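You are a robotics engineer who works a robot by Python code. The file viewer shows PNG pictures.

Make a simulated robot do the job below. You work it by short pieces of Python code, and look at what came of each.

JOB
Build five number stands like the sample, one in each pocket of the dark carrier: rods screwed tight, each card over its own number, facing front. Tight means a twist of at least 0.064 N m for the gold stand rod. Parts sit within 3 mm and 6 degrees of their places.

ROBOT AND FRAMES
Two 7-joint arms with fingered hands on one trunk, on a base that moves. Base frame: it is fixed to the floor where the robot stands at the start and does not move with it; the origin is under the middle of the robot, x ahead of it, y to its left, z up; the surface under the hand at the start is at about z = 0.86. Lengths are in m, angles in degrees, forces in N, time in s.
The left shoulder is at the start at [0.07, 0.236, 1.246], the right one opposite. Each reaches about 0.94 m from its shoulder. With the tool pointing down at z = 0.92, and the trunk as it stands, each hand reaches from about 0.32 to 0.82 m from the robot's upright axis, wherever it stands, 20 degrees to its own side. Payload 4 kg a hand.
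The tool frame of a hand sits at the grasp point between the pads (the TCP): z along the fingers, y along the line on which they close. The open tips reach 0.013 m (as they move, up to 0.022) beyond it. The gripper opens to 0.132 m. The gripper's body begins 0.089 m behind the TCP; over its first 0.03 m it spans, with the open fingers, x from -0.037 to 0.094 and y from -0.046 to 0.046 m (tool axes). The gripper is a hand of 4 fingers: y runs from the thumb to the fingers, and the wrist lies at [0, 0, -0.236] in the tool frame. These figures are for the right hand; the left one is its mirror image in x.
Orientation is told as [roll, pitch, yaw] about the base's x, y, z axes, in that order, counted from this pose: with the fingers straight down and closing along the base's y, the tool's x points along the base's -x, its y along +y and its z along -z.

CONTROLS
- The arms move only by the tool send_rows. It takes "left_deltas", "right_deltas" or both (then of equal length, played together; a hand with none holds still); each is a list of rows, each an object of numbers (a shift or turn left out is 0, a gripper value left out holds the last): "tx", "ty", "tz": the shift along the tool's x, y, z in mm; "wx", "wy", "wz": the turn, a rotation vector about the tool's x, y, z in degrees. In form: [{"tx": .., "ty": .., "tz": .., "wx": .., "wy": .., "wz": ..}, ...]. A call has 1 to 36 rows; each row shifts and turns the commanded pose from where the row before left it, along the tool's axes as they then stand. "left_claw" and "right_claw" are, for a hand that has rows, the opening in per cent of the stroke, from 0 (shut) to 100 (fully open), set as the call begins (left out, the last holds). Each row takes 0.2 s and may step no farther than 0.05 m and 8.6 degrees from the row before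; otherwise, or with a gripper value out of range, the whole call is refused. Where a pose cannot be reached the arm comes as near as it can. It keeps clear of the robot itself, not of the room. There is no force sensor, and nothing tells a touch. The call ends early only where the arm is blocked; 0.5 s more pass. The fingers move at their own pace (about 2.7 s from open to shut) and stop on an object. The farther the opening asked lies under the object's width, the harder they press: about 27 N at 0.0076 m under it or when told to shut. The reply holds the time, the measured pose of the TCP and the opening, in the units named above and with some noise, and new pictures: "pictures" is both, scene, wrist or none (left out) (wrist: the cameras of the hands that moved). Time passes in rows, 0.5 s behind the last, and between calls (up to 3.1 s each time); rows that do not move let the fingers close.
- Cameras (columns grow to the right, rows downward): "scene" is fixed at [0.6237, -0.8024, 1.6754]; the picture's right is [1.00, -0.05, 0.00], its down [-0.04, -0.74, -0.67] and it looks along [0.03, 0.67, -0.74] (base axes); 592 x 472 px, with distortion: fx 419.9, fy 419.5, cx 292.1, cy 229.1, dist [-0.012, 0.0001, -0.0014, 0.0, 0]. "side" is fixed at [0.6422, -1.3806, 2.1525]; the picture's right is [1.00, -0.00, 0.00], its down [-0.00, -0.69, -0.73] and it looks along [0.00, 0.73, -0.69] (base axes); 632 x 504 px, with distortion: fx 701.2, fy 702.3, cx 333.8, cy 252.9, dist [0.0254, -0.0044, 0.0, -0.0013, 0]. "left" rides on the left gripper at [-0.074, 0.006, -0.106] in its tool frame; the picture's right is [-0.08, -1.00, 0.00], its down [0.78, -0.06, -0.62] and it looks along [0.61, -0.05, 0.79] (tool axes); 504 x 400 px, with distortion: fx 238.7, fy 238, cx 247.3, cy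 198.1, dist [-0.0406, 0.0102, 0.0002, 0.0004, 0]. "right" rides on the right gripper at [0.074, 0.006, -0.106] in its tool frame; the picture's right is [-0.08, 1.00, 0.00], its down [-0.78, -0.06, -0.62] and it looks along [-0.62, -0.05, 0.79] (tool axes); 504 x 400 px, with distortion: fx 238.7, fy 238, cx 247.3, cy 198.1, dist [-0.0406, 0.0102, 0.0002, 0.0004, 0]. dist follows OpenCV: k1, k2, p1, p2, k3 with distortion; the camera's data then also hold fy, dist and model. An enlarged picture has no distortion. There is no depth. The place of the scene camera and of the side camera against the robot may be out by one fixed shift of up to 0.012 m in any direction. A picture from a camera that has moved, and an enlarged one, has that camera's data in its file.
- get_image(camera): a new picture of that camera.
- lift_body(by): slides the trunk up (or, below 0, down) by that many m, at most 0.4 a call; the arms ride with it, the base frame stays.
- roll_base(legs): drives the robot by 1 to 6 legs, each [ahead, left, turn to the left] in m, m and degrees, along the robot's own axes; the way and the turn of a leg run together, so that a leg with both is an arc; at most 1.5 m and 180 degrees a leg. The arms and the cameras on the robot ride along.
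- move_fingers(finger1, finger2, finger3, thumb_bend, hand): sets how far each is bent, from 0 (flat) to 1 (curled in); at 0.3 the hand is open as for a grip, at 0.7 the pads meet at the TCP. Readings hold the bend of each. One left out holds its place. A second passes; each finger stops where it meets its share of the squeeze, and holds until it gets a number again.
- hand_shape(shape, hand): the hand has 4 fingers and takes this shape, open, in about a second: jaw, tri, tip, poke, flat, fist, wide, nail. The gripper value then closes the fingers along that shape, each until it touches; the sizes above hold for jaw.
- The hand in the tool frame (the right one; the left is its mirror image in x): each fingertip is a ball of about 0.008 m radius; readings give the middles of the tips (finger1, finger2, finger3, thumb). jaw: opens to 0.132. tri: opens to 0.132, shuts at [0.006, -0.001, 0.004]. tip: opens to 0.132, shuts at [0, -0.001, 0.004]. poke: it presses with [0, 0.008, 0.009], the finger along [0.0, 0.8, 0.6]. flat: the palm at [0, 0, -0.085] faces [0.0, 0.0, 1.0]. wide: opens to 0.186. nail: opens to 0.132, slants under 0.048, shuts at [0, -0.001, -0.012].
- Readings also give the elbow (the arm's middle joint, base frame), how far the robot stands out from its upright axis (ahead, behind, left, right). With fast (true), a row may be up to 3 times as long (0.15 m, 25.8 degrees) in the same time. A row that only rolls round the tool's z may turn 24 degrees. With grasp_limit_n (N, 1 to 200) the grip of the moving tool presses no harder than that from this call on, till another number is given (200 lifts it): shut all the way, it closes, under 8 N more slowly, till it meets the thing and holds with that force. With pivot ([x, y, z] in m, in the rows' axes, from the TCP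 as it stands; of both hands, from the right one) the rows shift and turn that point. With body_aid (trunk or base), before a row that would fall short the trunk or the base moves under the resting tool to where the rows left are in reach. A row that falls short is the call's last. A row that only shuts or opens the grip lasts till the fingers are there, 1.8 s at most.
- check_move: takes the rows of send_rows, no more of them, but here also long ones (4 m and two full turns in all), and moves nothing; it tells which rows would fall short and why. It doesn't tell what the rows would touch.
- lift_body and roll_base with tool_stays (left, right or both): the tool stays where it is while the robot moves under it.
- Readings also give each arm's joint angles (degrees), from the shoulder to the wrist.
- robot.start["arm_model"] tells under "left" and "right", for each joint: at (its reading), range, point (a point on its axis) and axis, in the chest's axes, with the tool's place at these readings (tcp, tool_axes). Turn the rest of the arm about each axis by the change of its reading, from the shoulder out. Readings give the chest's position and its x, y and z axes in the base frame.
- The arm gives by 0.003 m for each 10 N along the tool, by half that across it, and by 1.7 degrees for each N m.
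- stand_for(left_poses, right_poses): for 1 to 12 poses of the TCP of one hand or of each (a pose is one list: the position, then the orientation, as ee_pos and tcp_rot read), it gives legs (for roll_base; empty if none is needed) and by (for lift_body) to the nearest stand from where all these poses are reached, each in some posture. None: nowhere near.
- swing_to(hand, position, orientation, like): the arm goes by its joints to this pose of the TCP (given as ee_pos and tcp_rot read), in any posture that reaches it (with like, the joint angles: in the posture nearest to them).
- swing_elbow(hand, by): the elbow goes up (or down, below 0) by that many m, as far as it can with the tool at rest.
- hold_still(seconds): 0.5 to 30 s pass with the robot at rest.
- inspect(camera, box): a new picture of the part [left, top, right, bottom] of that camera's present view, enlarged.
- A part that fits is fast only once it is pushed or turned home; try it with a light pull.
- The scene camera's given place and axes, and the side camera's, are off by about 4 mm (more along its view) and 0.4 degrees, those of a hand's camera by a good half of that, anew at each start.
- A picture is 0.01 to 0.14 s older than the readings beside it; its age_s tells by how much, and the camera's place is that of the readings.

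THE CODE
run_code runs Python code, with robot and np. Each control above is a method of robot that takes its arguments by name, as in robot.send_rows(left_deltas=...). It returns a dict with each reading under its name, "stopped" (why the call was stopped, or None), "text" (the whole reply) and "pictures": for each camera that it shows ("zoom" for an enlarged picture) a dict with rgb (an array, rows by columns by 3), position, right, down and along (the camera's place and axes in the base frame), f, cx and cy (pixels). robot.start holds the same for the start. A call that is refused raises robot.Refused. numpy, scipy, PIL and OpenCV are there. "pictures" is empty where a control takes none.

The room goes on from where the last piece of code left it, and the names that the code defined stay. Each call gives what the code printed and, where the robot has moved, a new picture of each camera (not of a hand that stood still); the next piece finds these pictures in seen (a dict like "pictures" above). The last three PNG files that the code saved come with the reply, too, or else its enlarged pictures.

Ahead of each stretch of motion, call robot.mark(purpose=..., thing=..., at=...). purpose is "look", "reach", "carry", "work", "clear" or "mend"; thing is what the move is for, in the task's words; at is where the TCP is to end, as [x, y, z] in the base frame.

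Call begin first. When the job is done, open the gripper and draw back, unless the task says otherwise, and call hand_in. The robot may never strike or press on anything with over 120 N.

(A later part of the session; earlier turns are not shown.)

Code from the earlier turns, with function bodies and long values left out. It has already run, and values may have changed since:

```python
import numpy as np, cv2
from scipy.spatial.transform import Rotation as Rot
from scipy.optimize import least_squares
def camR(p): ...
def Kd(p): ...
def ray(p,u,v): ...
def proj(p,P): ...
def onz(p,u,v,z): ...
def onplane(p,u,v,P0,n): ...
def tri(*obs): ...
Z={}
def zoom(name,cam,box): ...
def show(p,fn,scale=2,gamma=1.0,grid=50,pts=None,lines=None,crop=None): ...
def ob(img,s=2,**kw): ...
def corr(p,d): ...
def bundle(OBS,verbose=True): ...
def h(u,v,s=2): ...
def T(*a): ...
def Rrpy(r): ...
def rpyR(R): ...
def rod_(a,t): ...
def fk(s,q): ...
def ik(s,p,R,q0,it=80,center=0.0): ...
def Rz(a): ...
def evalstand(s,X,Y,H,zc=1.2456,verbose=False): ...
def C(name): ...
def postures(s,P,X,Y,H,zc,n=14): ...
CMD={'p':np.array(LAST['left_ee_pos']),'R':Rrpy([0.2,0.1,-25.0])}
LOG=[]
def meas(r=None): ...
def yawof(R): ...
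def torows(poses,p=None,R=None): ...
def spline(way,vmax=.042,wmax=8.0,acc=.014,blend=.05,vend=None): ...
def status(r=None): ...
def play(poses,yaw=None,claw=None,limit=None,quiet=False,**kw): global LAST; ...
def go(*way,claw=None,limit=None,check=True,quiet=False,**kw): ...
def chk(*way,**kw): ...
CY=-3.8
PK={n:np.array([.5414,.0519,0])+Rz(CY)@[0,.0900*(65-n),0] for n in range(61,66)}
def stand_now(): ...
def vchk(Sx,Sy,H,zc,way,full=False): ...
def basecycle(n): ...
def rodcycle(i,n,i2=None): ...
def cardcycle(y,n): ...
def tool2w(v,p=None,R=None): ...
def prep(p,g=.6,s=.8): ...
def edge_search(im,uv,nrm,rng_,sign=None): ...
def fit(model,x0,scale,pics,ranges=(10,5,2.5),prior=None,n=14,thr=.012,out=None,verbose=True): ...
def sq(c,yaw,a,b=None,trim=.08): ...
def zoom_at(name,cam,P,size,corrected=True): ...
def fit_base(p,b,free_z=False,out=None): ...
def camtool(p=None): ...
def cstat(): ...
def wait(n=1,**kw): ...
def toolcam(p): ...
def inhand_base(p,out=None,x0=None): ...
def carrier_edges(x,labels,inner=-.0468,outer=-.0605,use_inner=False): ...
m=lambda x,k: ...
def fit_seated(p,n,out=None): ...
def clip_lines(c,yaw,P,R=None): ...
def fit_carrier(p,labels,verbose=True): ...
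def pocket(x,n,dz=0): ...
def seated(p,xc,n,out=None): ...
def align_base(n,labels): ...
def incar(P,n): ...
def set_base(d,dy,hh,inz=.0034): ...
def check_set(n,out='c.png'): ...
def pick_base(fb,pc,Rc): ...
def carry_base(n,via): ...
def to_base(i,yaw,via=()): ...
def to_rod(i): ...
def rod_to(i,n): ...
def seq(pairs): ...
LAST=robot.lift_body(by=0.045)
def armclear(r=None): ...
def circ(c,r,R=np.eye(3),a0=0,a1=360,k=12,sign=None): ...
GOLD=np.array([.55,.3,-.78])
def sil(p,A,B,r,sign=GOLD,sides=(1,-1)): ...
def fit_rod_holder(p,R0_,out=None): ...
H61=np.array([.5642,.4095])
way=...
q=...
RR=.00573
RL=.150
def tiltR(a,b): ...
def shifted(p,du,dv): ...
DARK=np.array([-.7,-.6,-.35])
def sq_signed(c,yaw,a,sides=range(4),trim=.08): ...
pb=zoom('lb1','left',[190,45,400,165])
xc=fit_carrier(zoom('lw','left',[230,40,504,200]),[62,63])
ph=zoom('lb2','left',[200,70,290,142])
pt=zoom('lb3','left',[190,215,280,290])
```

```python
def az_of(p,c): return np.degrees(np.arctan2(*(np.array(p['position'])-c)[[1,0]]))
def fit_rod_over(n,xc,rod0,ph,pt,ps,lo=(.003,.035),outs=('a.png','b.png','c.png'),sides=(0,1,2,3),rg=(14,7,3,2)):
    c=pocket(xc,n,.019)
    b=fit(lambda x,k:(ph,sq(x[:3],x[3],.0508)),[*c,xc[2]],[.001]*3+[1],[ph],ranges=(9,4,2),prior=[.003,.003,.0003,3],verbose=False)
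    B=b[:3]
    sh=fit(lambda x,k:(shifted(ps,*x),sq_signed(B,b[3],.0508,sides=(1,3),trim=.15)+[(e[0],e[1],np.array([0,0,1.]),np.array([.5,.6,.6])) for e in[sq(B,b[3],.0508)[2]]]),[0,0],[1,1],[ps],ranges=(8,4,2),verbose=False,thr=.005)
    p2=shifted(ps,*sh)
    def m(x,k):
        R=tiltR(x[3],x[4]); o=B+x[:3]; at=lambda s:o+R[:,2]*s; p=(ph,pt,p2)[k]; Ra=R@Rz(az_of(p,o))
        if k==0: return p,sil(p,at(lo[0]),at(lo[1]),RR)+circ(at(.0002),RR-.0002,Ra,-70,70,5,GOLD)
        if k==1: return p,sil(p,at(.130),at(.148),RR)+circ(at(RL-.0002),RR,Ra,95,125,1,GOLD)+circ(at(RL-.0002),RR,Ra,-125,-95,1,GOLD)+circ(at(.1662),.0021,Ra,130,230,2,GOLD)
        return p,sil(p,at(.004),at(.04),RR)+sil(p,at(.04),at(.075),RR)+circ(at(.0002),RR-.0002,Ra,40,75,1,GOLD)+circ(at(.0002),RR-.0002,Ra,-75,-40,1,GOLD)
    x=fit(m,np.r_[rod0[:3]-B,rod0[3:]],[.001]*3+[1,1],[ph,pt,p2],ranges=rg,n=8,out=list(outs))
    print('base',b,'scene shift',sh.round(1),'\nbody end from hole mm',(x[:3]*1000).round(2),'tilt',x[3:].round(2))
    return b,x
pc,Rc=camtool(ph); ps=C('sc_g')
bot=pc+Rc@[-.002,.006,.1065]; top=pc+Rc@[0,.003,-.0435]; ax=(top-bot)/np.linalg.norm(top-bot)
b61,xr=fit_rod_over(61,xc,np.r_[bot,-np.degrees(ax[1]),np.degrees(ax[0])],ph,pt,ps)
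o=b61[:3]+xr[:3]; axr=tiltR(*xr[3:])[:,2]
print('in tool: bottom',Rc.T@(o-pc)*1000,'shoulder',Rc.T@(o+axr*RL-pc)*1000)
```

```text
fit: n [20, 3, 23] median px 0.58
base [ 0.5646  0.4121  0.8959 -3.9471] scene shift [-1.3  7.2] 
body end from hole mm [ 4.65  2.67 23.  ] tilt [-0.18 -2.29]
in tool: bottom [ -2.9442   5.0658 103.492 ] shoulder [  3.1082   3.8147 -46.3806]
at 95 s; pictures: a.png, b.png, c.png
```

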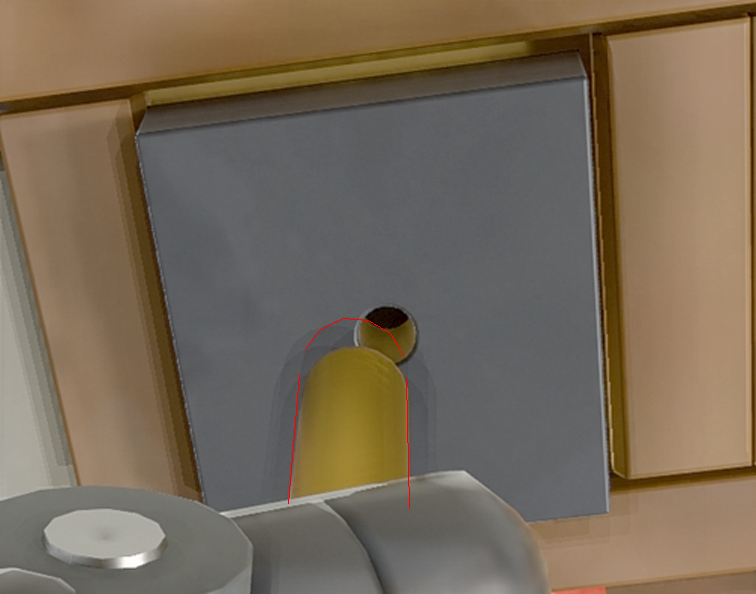

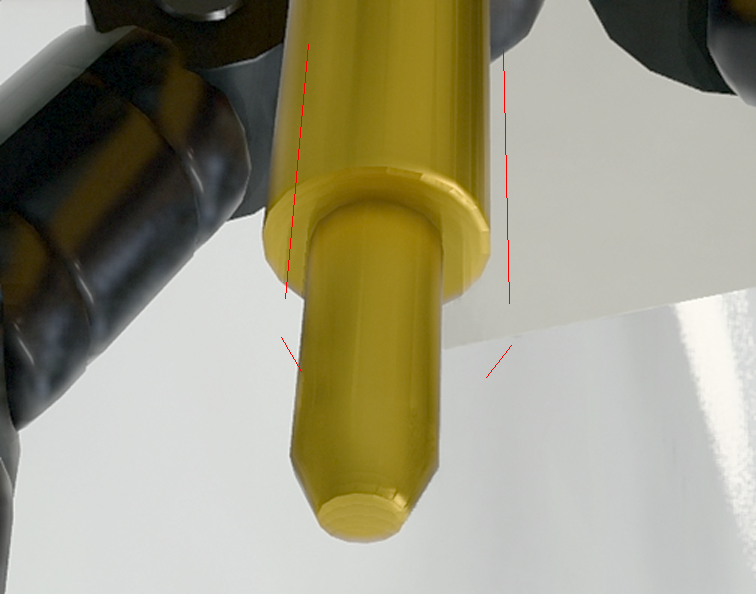

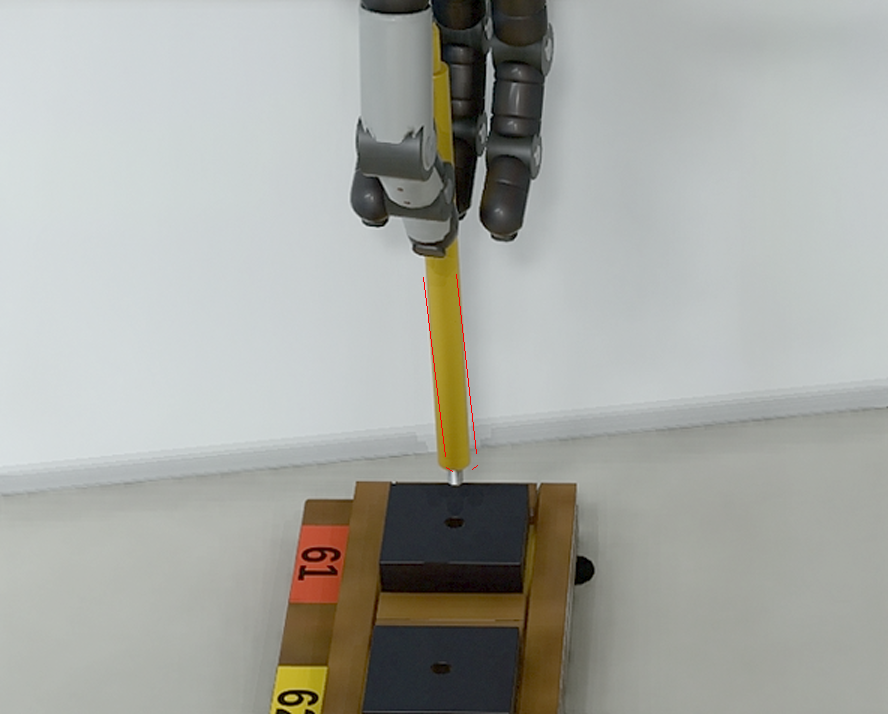

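```python
def fit(model,x0,scale,pics,ranges=(10,5,2.5),prior=None,n=14,thr=.012,out=None,verbose=True,rscale=None,wts=None):
    x=np.array(x0,float); scale=np.array(scale,float); ims=[prep(p) for p in pics]; tt=(np.arange(n)+.5)/n
    def pts(x,k):
        p,E=model(x,k); A=np.array([e[0] for e in E]);B=np.array([e[1] for e in E])
        P=(A[:,None]+(B-A)[:,None]*tt[None,:,None]).reshape(-1,3); return p,P,np.repeat(B-A,n,0),E
    for rg in ranges:
        D=[]; RG=[max(min(rg,2.5),rg*(rscale[k] if rscale else 1)) for k in range(len(pics))]
        for k in range(len(pics)):
            p,P,dv,E=pts(x,k); uv=proj(p,P); t=proj(p,P+dv*.01)-uv; t/=np.linalg.norm(t,axis=1)[:,None]; nr=np.stack([t[:,1],-t[:,0]],1)
            sg=None
            if len(E[0])>2:
                ins=np.repeat(np.array([e[2] for e in E]),n,0); fl=np.sign(((proj(p,P+ins*.001)-uv)*nr).sum(1)); nr=nr*fl[:,None]
                sg=np.repeat(np.array([e[3] for e in E],float),n,0)
            d,w=edge_search(ims[k],uv,nr,RG[k],sg); ok=w>thr; D.append((uv+nr*d[:,None],nr,ok))
        raw=[]
        def f(z):
            xx=z*scale; r=[]; raw.clear()
            for k in range(len(pics)):
                p,P,_,_=pts(xx,k); q,nr,ok=D[k]; e=((proj(p,P)-q)*nr).sum(1)[ok]; raw.append(e); c=max(.6,RG[k]/4)
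                r.append(np.sign(e)*c*np.sqrt(np.log1p((e/c)**2))*(wts[k] if wts else 1))
            if prior is not None: r.append((xx-np.array(x0))/np.array(prior))
            return np.concatenate(r)
        z0=x/scale; s=least_squares(lambda dz:f(z0+dz),np.zeros(len(x)),x_scale=1.0); x=(z0+s.x)*scale; f(z0+s.x)
    if verbose: print('  fit: n',[(int(d[2].sum()),len(d[2])) for d in D],'median px',[np.median(abs(e)).round(2) if len(e) else None for e in raw])
    if out:
        for k,fn in enumerate(out if isinstance(out,list) else[out]):
            if fn: p,E=model(x,k); show(p,fn,scale=1.5,gamma=.6,grid=0,lines=[np.array(e[:2]) for e in E])
    return x
def fit_rod_over(n,xc,rod0,ph,pt,ps,lo=(.003,.03),outs=('a.png','b.png','c.png'),rg=(40,25,12,6,3,2)):
    c=pocket(xc,n,.019)
    b=fit(lambda x,k:(ph,sq_signed(x[:3],x[3],.0508)),[*c,xc[2]],[.001]*3+[1],[ph],ranges=(12,5,2),prior=[.003,.003,.00003,3],thr=.008)
    B=b[:3]
    sh=fit(lambda x,k:(shifted(ps,*x),sq_signed(B,b[3],.0508,sides=(1,3),trim=.15)+[(e[0],e[1],Rz(b[3])@[0,1.,0],np.array([.3,.55,.8])) for e in[sq(B,b[3],.0508)[2]]]),[0,0],[1,1],[ps],ranges=(6,3,2),thr=.005)
    p2=shifted(ps,*sh)
    def m(x,k):
        R=tiltR(x[3],x[4]); o=B+x[:3]; at=lambda s:o+R[:,2]*s; p=(ph,pt,p2)[k]; Ra=R@Rz(az_of(p,o))
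        if k==0: return p,sil(p,at(lo[0]),at(lo[1]),RR)+circ(at(.0002),RR-.0002,Ra,-70,70,5,GOLD)
        if k==1: return p,sil(p,at(.132),at(.148),RR)+circ(at(RL-.0002),RR,Ra,95,125,1,GOLD)+circ(at(RL-.0002),RR,Ra,-125,-95,1,GOLD)+circ(at(.1662),.0021,Ra,130,230,2,GOLD)
        return p,sil(p,at(.004),at(.04),RR)+sil(p,at(.04),at(.075),RR)+circ(at(.0002),RR-.0002,Ra,40,75,1,GOLD)+circ(at(.0002),RR-.0002,Ra,-75,-40,1,GOLD)
    x=fit(m,np.r_[rod0[:3]-B,rod0[3:]],[.001]*3+[1,1],[ph,pt,p2],ranges=rg,n=8,out=list(outs),rscale=[.7,1,.25],wts=[1,.4,1.5])
    print('base',b,'scene shift',sh.round(1),'\nbody end from hole mm',(x[:3]*1000).round(2),'tilt',x[3:].round(2))
    return b,x
bot=pc+Rc@[0,.005,.1065]; top=pc+Rc@[0,.004,-.0435]; ax=(top-bot)/np.linalg.norm(top-bot)
b61,xr=fit_rod_over(61,xc,np.r_[bot,-np.degrees(ax[1]),np.degrees(ax[0])],ph,pt,ps)
o=b61[:3]+xr[:3]; axr=tiltR(*xr[3:])[:,2]
print('in tool: bottom',Rc.T@(o-pc)*1000,'shoulder',Rc.T@(o+axr*RL-pc)*1000)
```

```text
fit: n [(30, 56)] median px [np.float64(0.12)]
  fit: n [(31, 42)] median px [np.float64(0.17)]
  fit: n [(51, 56), (18, 48), (48, 48)] median px [np.float64(0.33), np.float64(3.22), np.float64(0.42)]
base [ 0.5643  0.4115  0.8926 -3.9124] scene shift [-1.2  1.4] 
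body end from hole mm [ 1.29  4.02 24.12] tilt [0.22 1.21]
in tool: bottom [  0.8039   4.8204 105.6116] shoulder [ -2.2672   4.9404 -44.3569]
at 95 s; pictures: a.png, b.png, c.png
```

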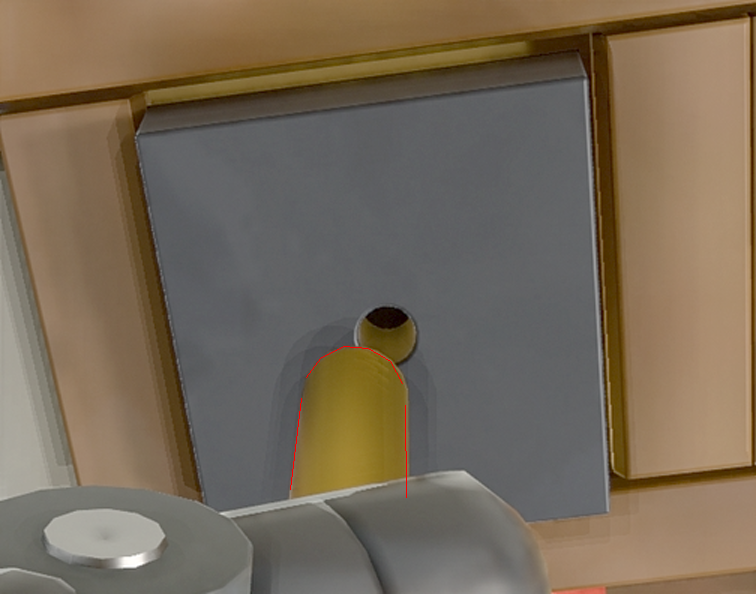

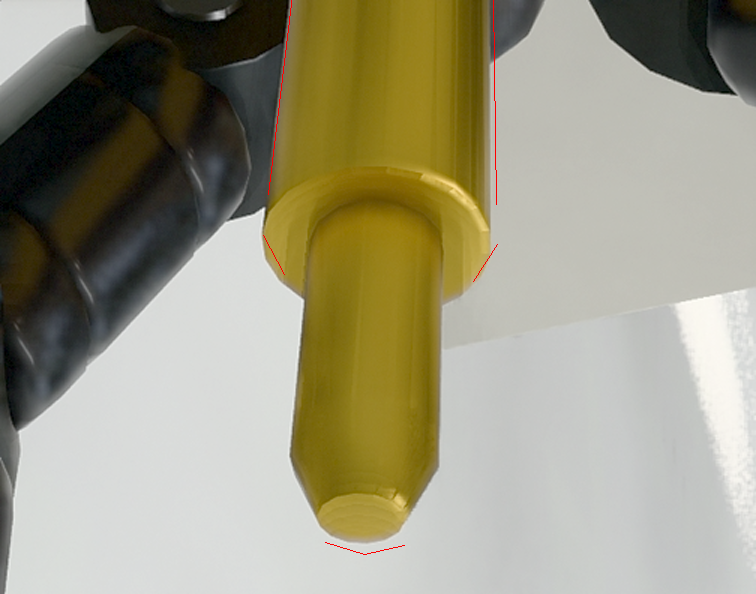

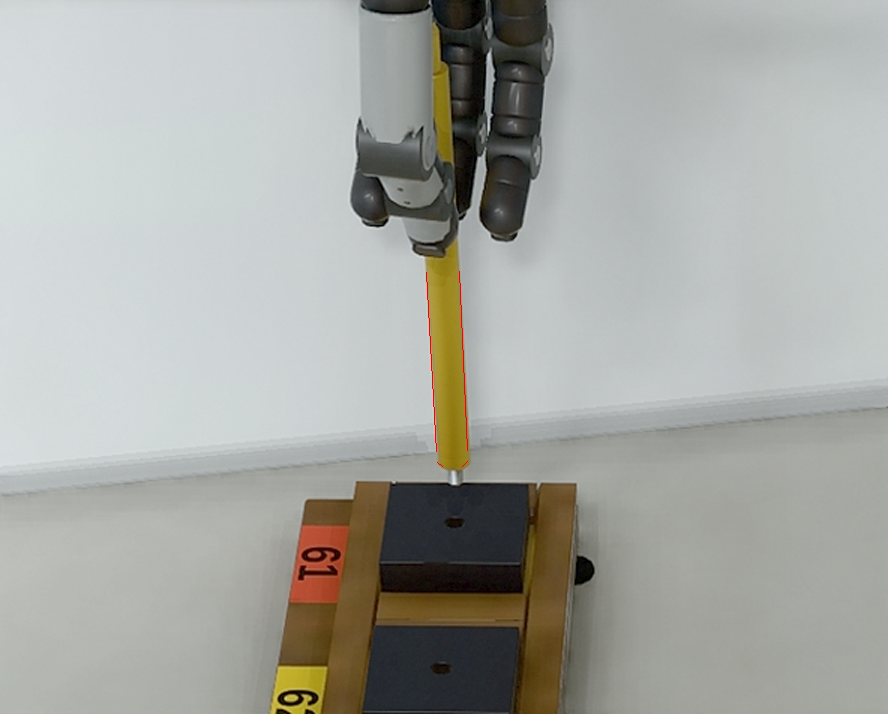

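```python
rod_t=(Rc.T@(o-pc),Rc.T@axr)
go((CMD['p']+[-.0012,-.0040,-.0112],345),vmax=.008,acc=.004,vend=.002); cstat()
def look_rod(n,labels,rod_t,rg=(20,10,5,2),outs=('a.png',None,'c.png'),lo=(.003,.03)):
    xc=fit_carrier(zoom('lw','left',[20,20,504,220]),labels)
    ph=zoom('lb2','left',[200,70,290,142]); pt=zoom('lb3','left',[190,215,280,290]); ps=zoom_at('sc_g','scene',[*PK[n][:2],.95],.1)
    pc,Rc=camtool(ph); bot=pc+Rc@rod_t[0]; ax=Rc@rod_t[1]
    b,xr=fit_rod_over(n,xc,np.r_[bot,-np.degrees(ax[1]),np.degrees(ax[0])],ph,pt,ps,rg=rg,outs=outs,lo=lo)
    o=b[:3]+xr[:3]; axr=tiltR(*xr[3:])[:,2]; rt=(Rc.T@(o-pc),Rc.T@axr)
    print('in tool: bottom',(rt[0]*1000).round(1),'at pinch',((rt[0]+rt[1]*(rt[0][2]-.004))*1000).round(1),'tcp from hole',((pc-b[:3])*1000).round(1))
    return b,xr,rt
b61,xr,rod_t=look_rod(61,[62,63],rod_t,outs=('a.png','b.png','c.png'))
```

```text
t 97.0 pos [0.5634 0.4069 1.0124] rot [-0.1, 0.1, -15.1] err mm [ 0.4  1.4 -1.4] deg [-0.07  0.12 -0.1 ] gap 0.0 
  q [67.3, 98.7, -106.8, 39.7, -65.0, 31.7, 137.6] elbow [0.3926, 0.1722, 1.4] chest z 1.4005 stopped None
  cam-derived tcp [0.5637 0.4052 1.0138] err mm [ 0.7 -0.3  0. ] deg [-0.1   0.02 -0.09]
  fit: n [(84, 84)] median px [np.float64(0.24)]
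  fit: n [(31, 56)] median px [np.float64(0.15)]
  fit: n [(36, 42)] median px [np.float64(0.21)]
  fit: n [(44, 56), (20, 48), (47, 48)] median px [np.float64(0.4), np.float64(1.29), np.float64(0.44)]
base [ 0.5651  0.41    0.8953 -4.0088] scene shift [-2.1  3.8] 
body end from hole mm [-0.7  -0.27 12.38] tilt [-0.06  1.05]
in tool: bottom [  0.5   4.7 106.2] at pinch [-1.3  5.1  4. ] tcp from hole [ -1.4  -4.7 118.5]
at 97 s; pictures: scene, left, side, a.png, b.png, c.png
```

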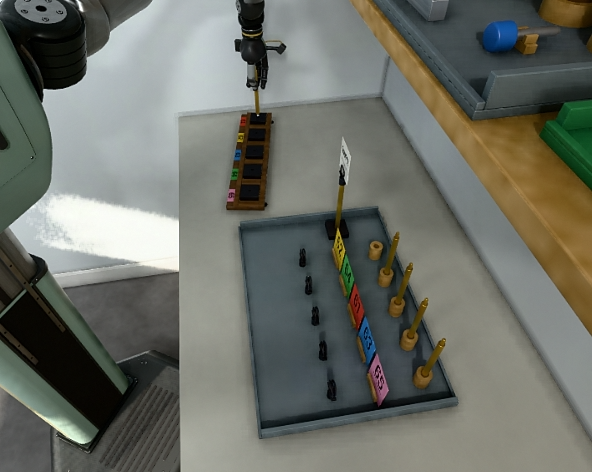

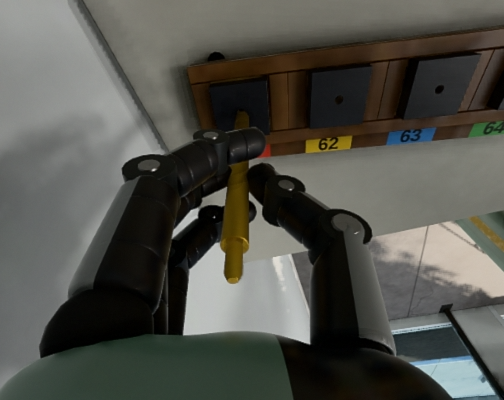

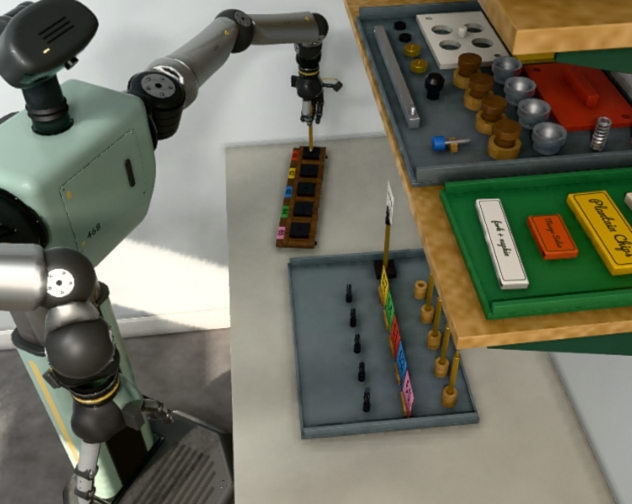

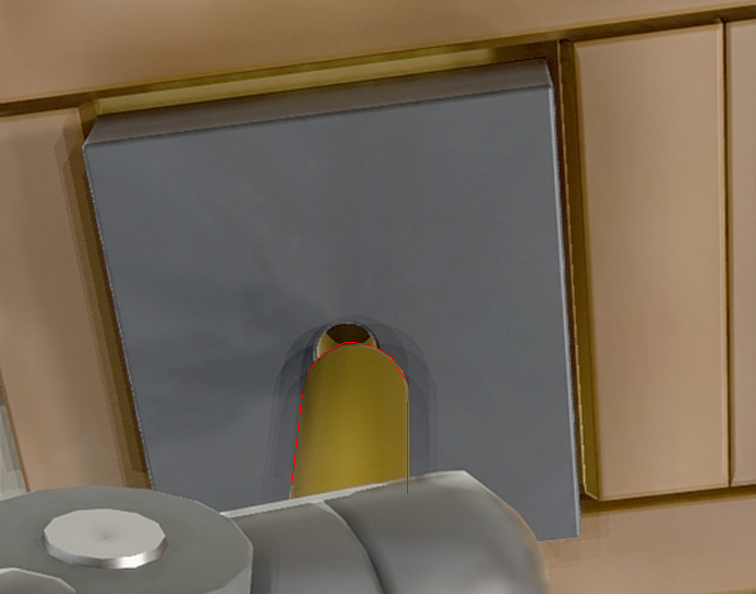

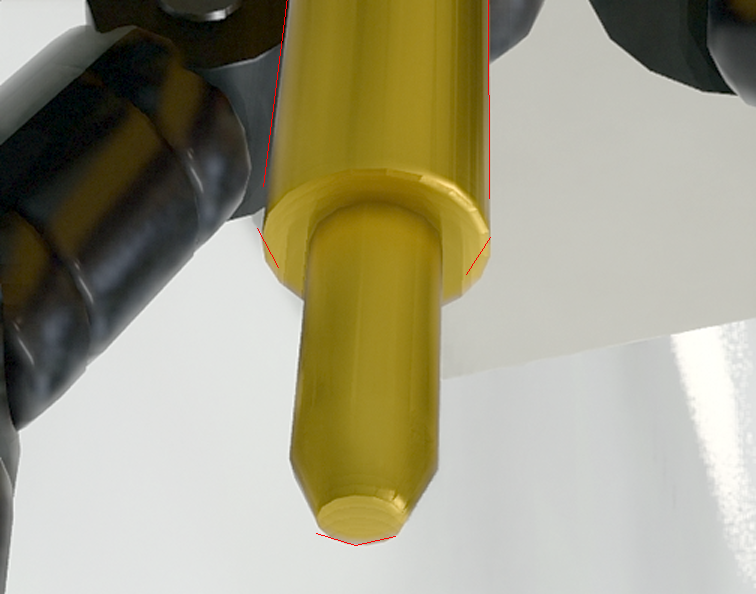

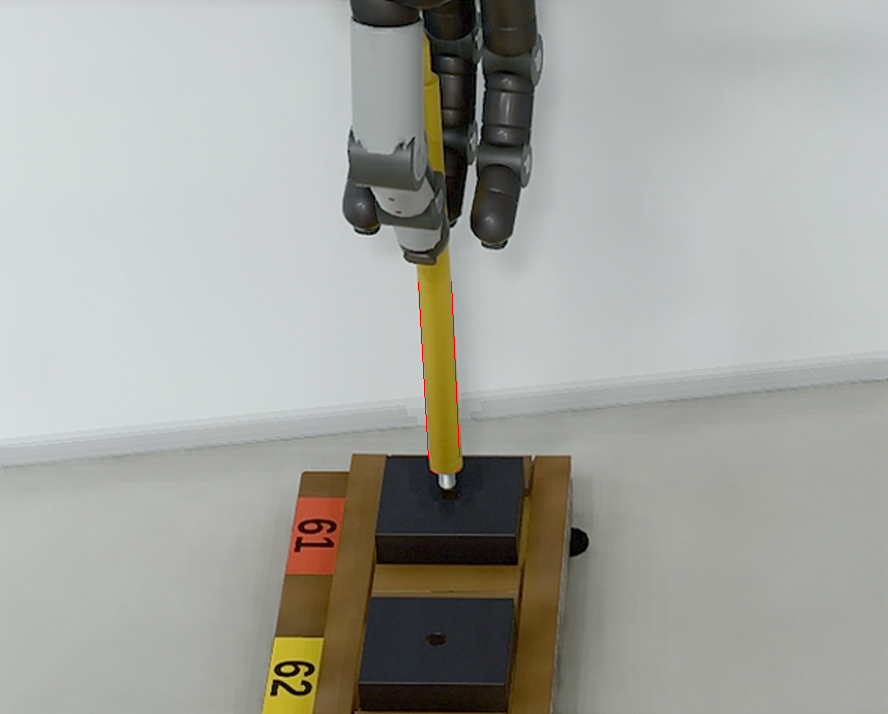

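```python
P=CMD['p']+[.0008,.0002,0]
play([(P+[0,0,-.0005],CMD['R']),(P+[0,0,-.002],CMD['R']),(P+[0,0,-.004],CMD['R']),(P+[-.0003,0,-.006],CMD['R']),(P+[-.0006,0,-.008],CMD['R']),(P+[-.0009,0,-.009],CMD['R'])]); cstat()
b61,xr,rod_t=look_rod(61,[62,63],rod_t)
show(C('sc_g'),'b.png',gamma=.6,grid=0,crop=(240,270,360,390),scale=6)
```

```text
t 98.4 pos [0.5629 0.4073 1.0028] rot [-0.1, 0.1, -15.1] err mm [-0.   1.6 -2. ] deg [-0.07  0.12 -0.1 ] gap 0.0 
  q [67.6, 98.2, -109.9, 40.0, -62.2, 33.3, 139.6] elbow [0.3972, 0.1699, 1.399] chest z 1.4005 stopped None
  cam-derived tcp [0.5632 0.4066 1.0034] err mm [ 0.3  0.9 -1.4] deg [-0.03 -0.   -0.05]
  fit: n [(84, 84)] median px [np.float64(0.2)]
  fit: n [(35, 56)] median px [np.float64(0.18)]
  fit: n [(38, 42)] median px [np.float64(0.18)]
  fit: n [(52, 56), (24, 48), (47, 48)] median px [np.float64(0.51), np.float64(0.6), np.float64(0.36)]
base [ 0.5646  0.4116  0.8929 -3.9255] scene shift [-1.6  1.6] 
body end from hole mm [-0.1  -0.2   4.04] tilt [0.16 0.53]
in tool: bottom [ -0.1   5.  106.5] at pinch [-1.1  5.   4. ] tcp from hole [ -1.5  -5.  110.5]
at 98 s; pictures: scene, left, side, a.png, c.png, b.png
```

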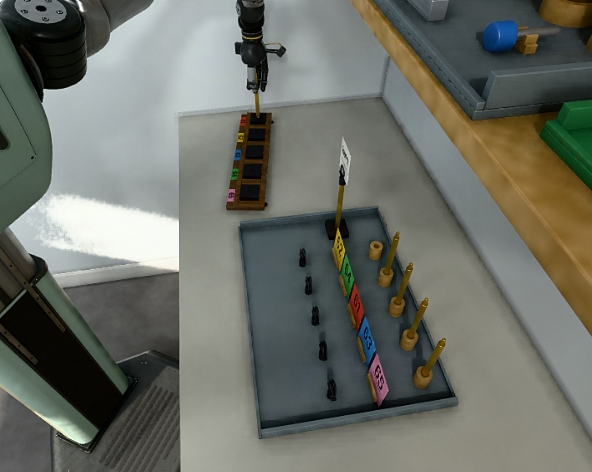

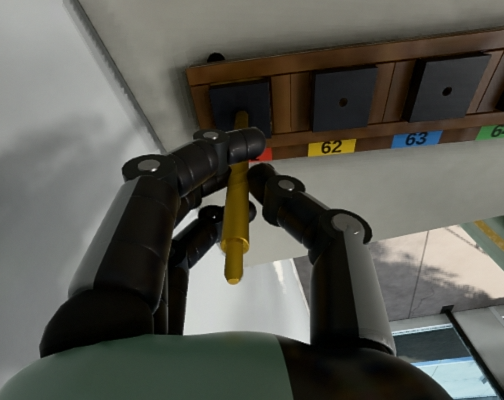

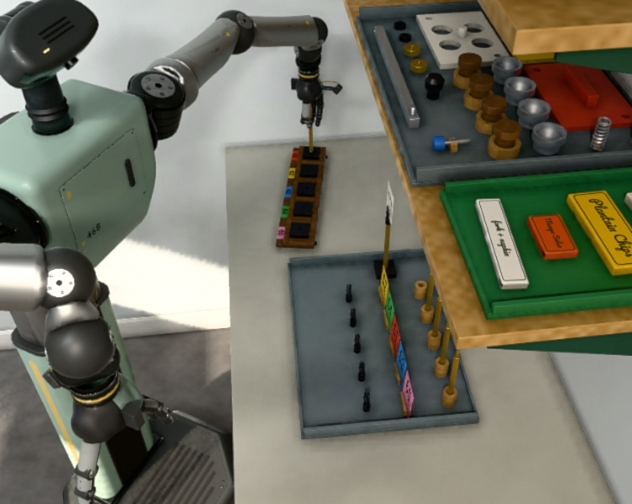

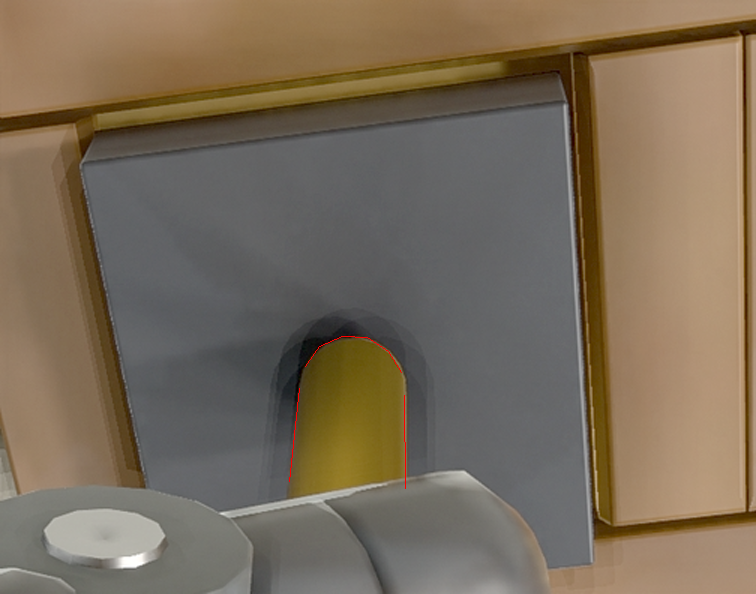

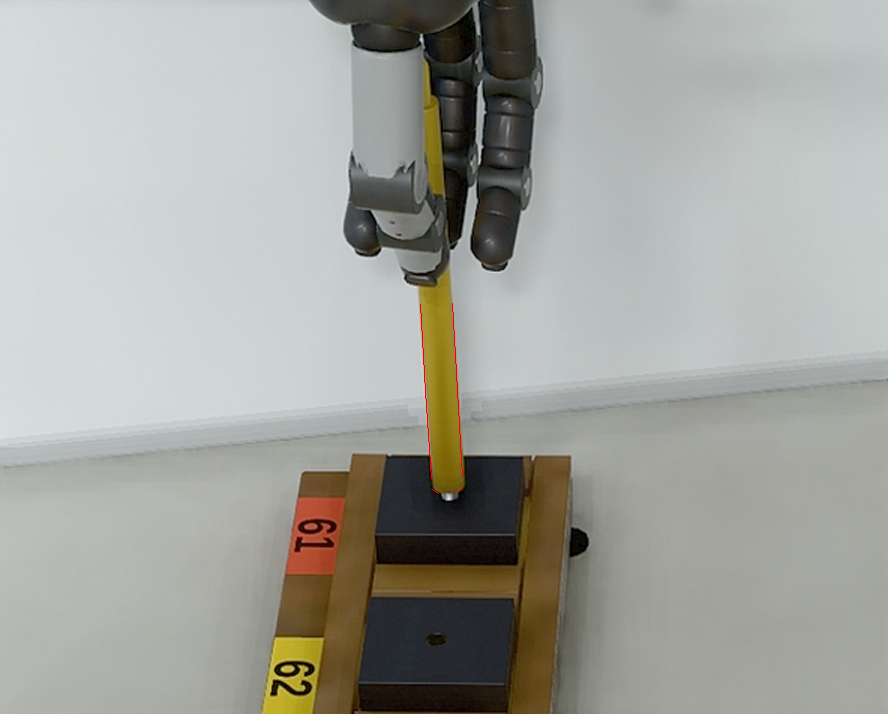

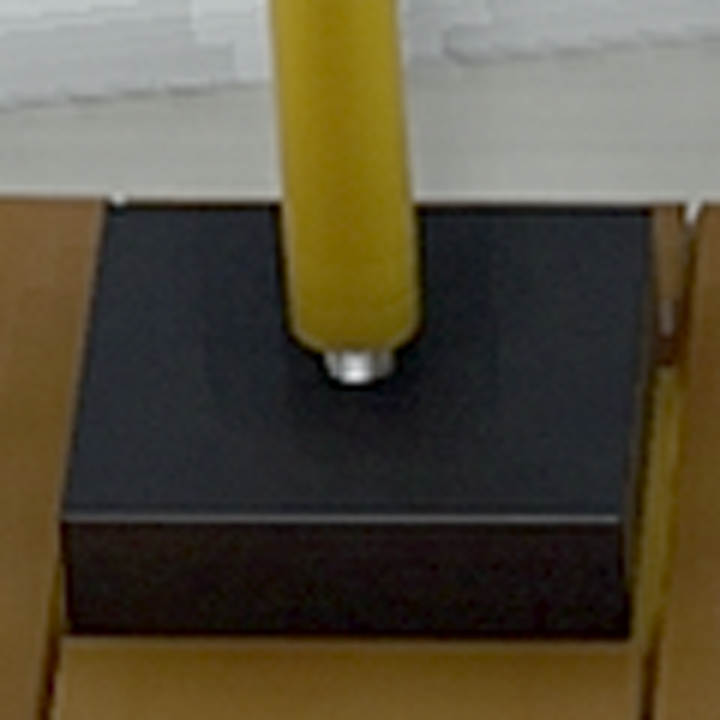

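```python
robot.mark(purpose='work',thing='gold stand rod',at=list(CMD['p']-[0,0,.004]))
P=CMD['p']
play([(P+[-.0002,0,-.0013],CMD['R']),(P+[-.0004,0,-.0025],CMD['R'])]); cstat()
b61,xr,rod_t=look_rod(61,[62,63],rod_t,outs=(None,None,None),rg=(10,5,2))
show(C('sc_g'),'b.png',gamma=.6,grid=0,crop=(240,270,360,390),scale=6)
```

```text
t 99.3 pos [0.5613 0.4063 1.0026] rot [0.0, 0.1, -15.1] err mm [-1.2  0.6  0.3] deg [ 0.03  0.1  -0.1 ] gap 0.0 
  q [67.8, 98.6, -110.4, 40.7, -61.6, 33.2, 140.0] elbow [0.3931, 0.175, 1.4018] chest z 1.4025 stopped None
  cam-derived tcp [0.561  0.4077 1.0028] err mm [-1.5  2.   0.5] deg [ 0.04 -0.08  0.01]
  fit: n [(84, 84)] median px [np.float64(0.22)]
  fit: n [(33, 56)] median px [np.float64(0.19)]
  fit: n [(40, 42)] median px [np.float64(0.34)]
  fit: n [(52, 56), (30, 48), (47, 48)] median px [np.float64(0.62), np.float64(1.05), np.float64(0.35)]
base [ 0.5642  0.4119  0.8928 -3.8631] scene shift [-1.1  1.8] 
body end from hole mm [-0.17  0.78  3.85] tilt [-0.1  -0.54]
in tool: bottom [ -1.5   5.6 106.1] at pinch [-0.6  5.6  4. ] tcp from hole [ -3.2  -4.3 110. ]
at 99 s; pictures: scene, side, b.png
```

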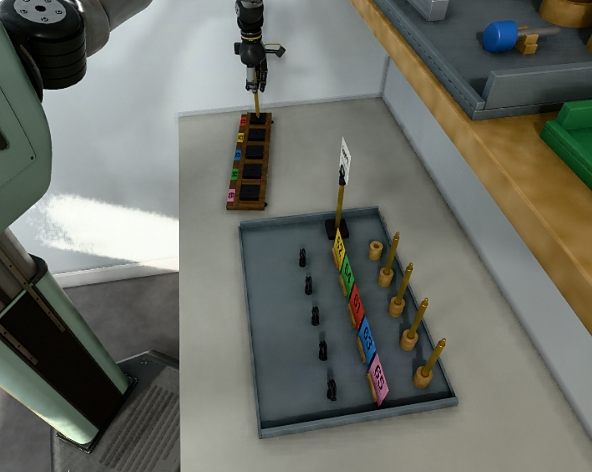

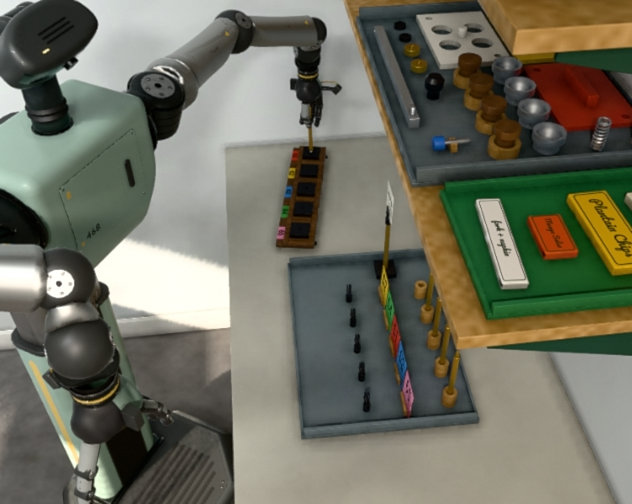

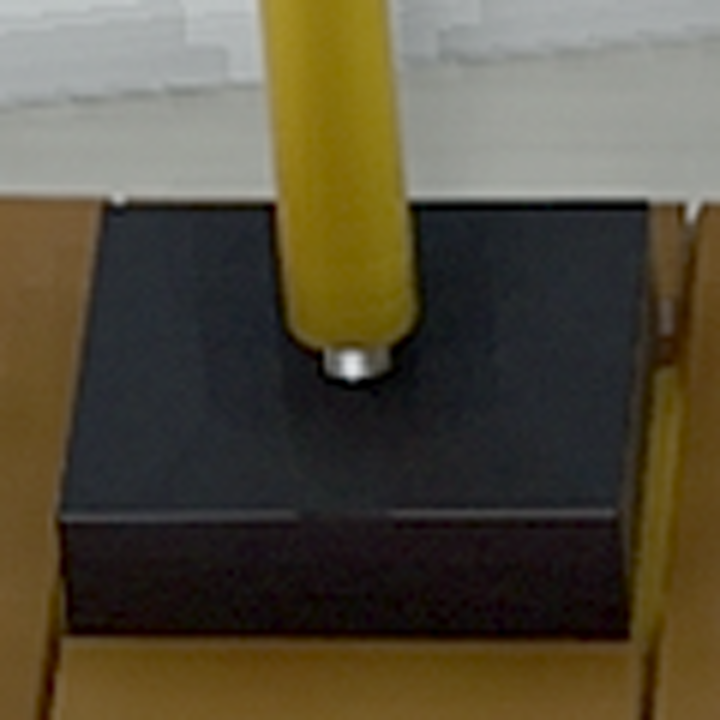

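```python
def spin(total,piv,claw=None,limit=None,step=22.,lead=0,quiet=False):
    """total>0: clockwise seen from above (tool +z roll); piv = rod axis in the tool frame (x,y)"""
    global LAST
    n=int(np.ceil(abs(total)/step))+1; w=np.ones(n); w[0]=w[-1]=.5; w=w/w.sum()*total
    rows=[dict(wz=0.0)]*lead+[dict(wz=round(float(a),3)) for a in w]; a=dict(left_deltas=rows)
    pv=np.array([piv[0],piv[1],0.])
    if np.linalg.norm(pv)>0: a['pivot']=[float(v) for v in pv]
    if claw is not None: a['left_claw']=float(claw)
    if limit is not None: a['grasp_limit_n']=limit
    LAST=robot.send_rows(**a)
    A=CMD['p']+CMD['R']@pv; CMD['R']=CMD['R']@Rz(total); CMD['p']=A-CMD['R']@pv; CMD['yaw']-=total
    LOG.append((dict(CMD),LAST))
    if LAST['stopped']: print(LAST['text']); raise RuntimeError('stopped')
    if not quiet: status()
def gapview(n,fn='b.png',cam='scene'):
    q=zoom_at('sc_g' if cam=='scene' else 'side_g',cam,[*PK[n][:2],.95],.1); u,v=proj(q,[*PK[n][:2],.897])[0].astype(int)
    show(q,fn,gamma=.6,grid=0,crop=(u-60,v-60,u+60,v+60),scale=5); return q
spin(205,(-.0008,.0053)); cstat()
print(LAST['left_fingertips'])
gapview(61)
```

```text
t 101.9 pos [0.5684 0.4153 1.0018] rot [0.1, 0.1, 139.7] err mm [-0.3  1.1 -0.5] deg [-0.14 -0.01 -0.3 ] gap 0.0 
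  q [14.3, 100.1, -84.9, 48.9, -29.3, 47.7, -36.7] elbow [0.4155, 0.1665, 1.4313] chest z 1.4048 stopped None
  cam-derived tcp [0.5674 0.4147 1.0025] err mm [-1.3  0.5  0.2] deg [-0.16  0.17 -0.05]
[[-0.023, -0.0081, -0.0013], [-0.0005, 0.0169, 0.0059], [0.0235, -0.0069, -0.001], [0.0, -0.0054, 0.0028]]
at 102 s; pictures: scene, left, side, b.png
```

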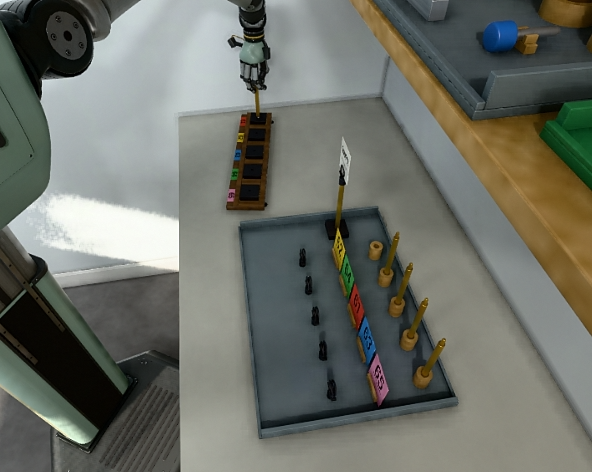

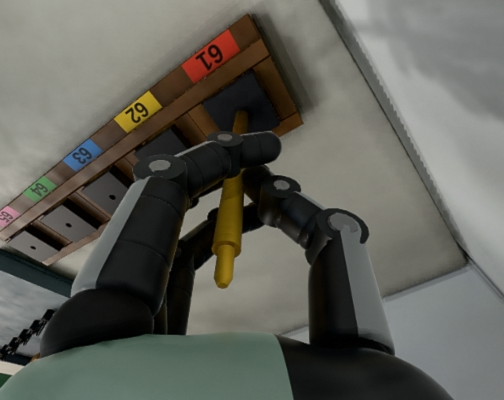

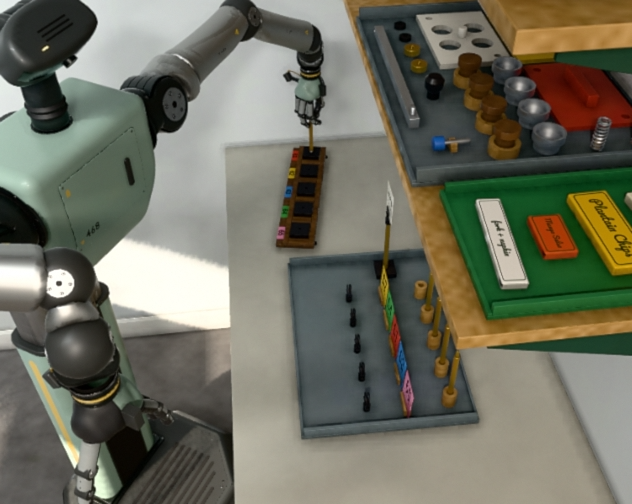

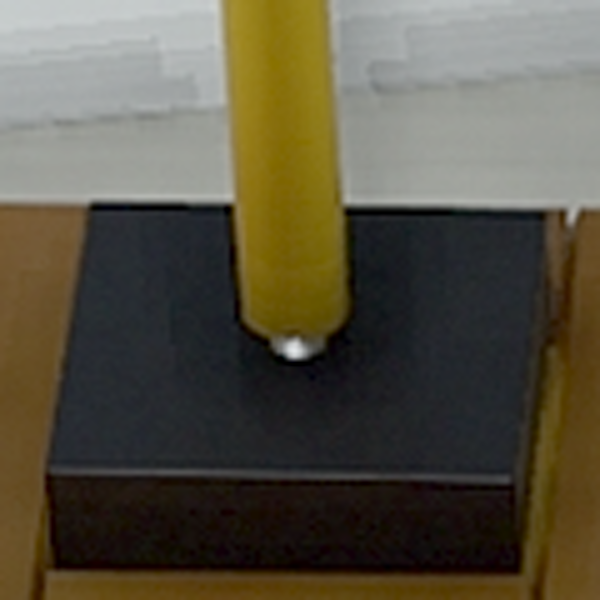

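```python
def scene_rod(n,out=None,cam='scene',smax=.075,gap0=.003):
    """gap under the rod body and its sideways lean, from the fixed camera only"""
    q=zoom_at('sc_g' if cam=='scene' else 'side_g',cam,[*PK[n][:2],.95],.1); c=np.array([PK[n][0]-.0005,PK[n][1],.8937])
    def mb(x,k):
        B=c+[x[0],x[1],0]; e=sq(B,x[2],.0508)[2]
        return q,sq_signed(B,x[2],.0508,sides=(1,3),trim=.15)+[(e[0],e[1],Rz(x[2])@[0,1.,0],np.array([.3,.55,.8]))]
    b=fit(mb,[0,0,CY],[.001,.001,1],[q],ranges=(6,3,2),thr=.005,verbose=False); B=c+[b[0],b[1],0]
    def m(x,k):
        R=tiltR(0,x[2]); o=B+[x[0],0,x[1]]; at=lambda s:o+R[:,2]*s; Ra=R@Rz(az_of(q,o))
        return q,sil(q,at(.003),at(smax/2),RR)+sil(q,at(smax/2),at(smax),RR)+circ(at(.0002),RR-.0002,Ra,25,70,2,GOLD)+circ(at(.0002),RR-.0002,Ra,-70,-25,2,GOLD)
    x=fit(m,[0,gap0,0],[.001,.001,1],[q],ranges=(7,4,2),n=10,verbose=False)
    print('stand',n,'base xy mm',(b[:2]*1000).round(1),'yaw',b[2].round(1),'| rod dx',round(x[0]*1000,2),'gap',round(x[1]*1000,2),'lean x',x[2].round(2))
    if out:
        u,v=proj(q,B+[0,0,.015])[0].astype(int); show(q,out,gamma=.6,grid=0,crop=(u-65,v-75,u+65,v+75),scale=5,lines=[np.array(e[:2]) for e in mb(b,0)[1]+m(x,0)[1]])
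    return b,x
scene_rod(61,'b.png')
show(zoom('lr3','left',[140,60,360,300]),'a.png',gamma=.7)
```

```text
stand 61 base xy mm [-0.7 -3. ] yaw -4.7 | rod dx 0.49 gap 4.06 lean x 0.18
at 102 s; pictures: b.png, a.png
```

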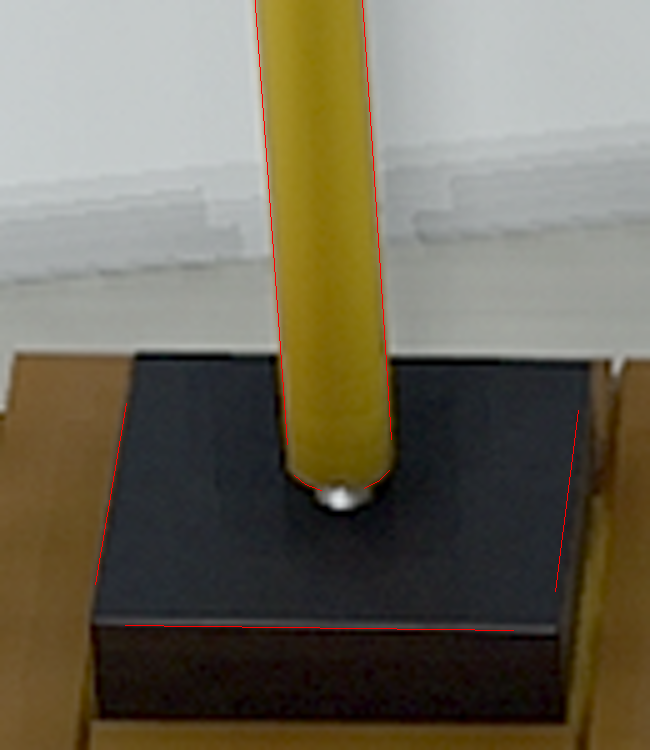

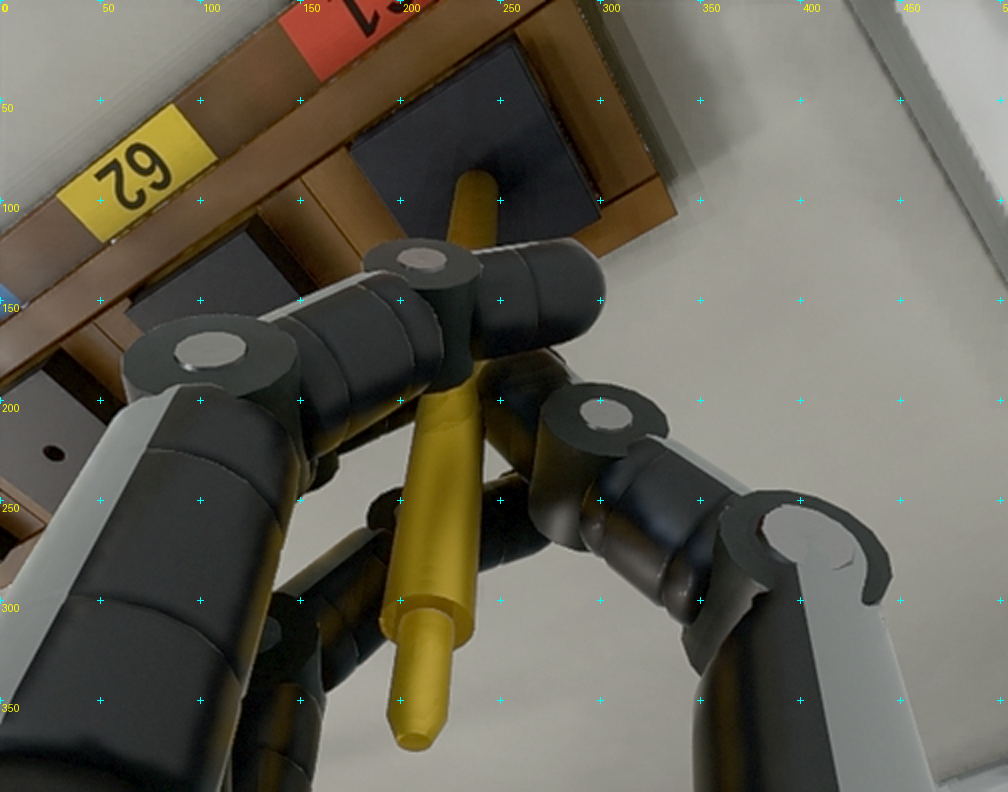

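```python
def rod_top_in_tool(out=None,x0=(0,.004,-.044)):
    """shoulder centre of the rod in the tool frame, from the hand camera (rod taken as along tool z)"""
    pt=zoom('lb3','left',[185,205,290,290]); q=toolcam(pt)
    def m(x,k):
        o=np.array(x[:3]); up=np.array([0,np.radians(x[3]),-1.]); Ra=Rz(180)
        return q,sil(q,o-up*.016,o-up*.002,RR)+circ(o,RR,Ra,95,125,1,GOLD)+circ(o,RR,Ra,-125,-95,1,GOLD)+sil(q,o+up*.006,o+up*.011,.0034)+circ(o+up*.0162,.0021,Ra,130,230,2,GOLD)
    return fit(m,[*x0,0],[.001]*3+[1],[pt],ranges=(40,20,8,3),prior=[.002,.01,.01,1],n=8,out=out,verbose=False)
print('before',rod_top_in_tool(x0=(0,.007,-.044)))
wait(1,claw=20); cstat(); print(LAST['left_fingertips'])
print('after',rod_top_in_tool('c.png',x0=(0,.006,-.044)))
scene_rod(61,'b.png')
```

```text
before [ 0.0015  0.0084 -0.0441  1.3424]
t 103.6 pos [0.5688 0.4158 0.9999] rot [0.1, 0.0, 139.8] err mm [ 0.1  1.6 -2.4] deg [-0.08  0.06 -0.2 ] gap 0.0277 
  q [14.5, 100.1, -84.9, 49.2, -29.3, 47.4, -36.5] elbow [0.4155, 0.1665, 1.4313] chest z 1.4047 stopped None
  cam-derived tcp [0.5677 0.4134 1.0018] err mm [-0.9 -0.7 -0.5] deg [-0.22  0.14 -0.01]
[[-0.0229, 0.0202, 0.0053], [0.0, 0.0258, 0.0051], [0.0232, 0.0199, 0.0049], [0.0001, -0.0224, 0.0027]]
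after [-0.0014  0.0055 -0.0449  0.1305]
stand 61 base xy mm [-0.6 -2.9] yaw -4.5 | rod dx 0.49 gap 3.89 lean x 0.07
at 104 s; pictures: scene, left, side, c.png, b.png
```

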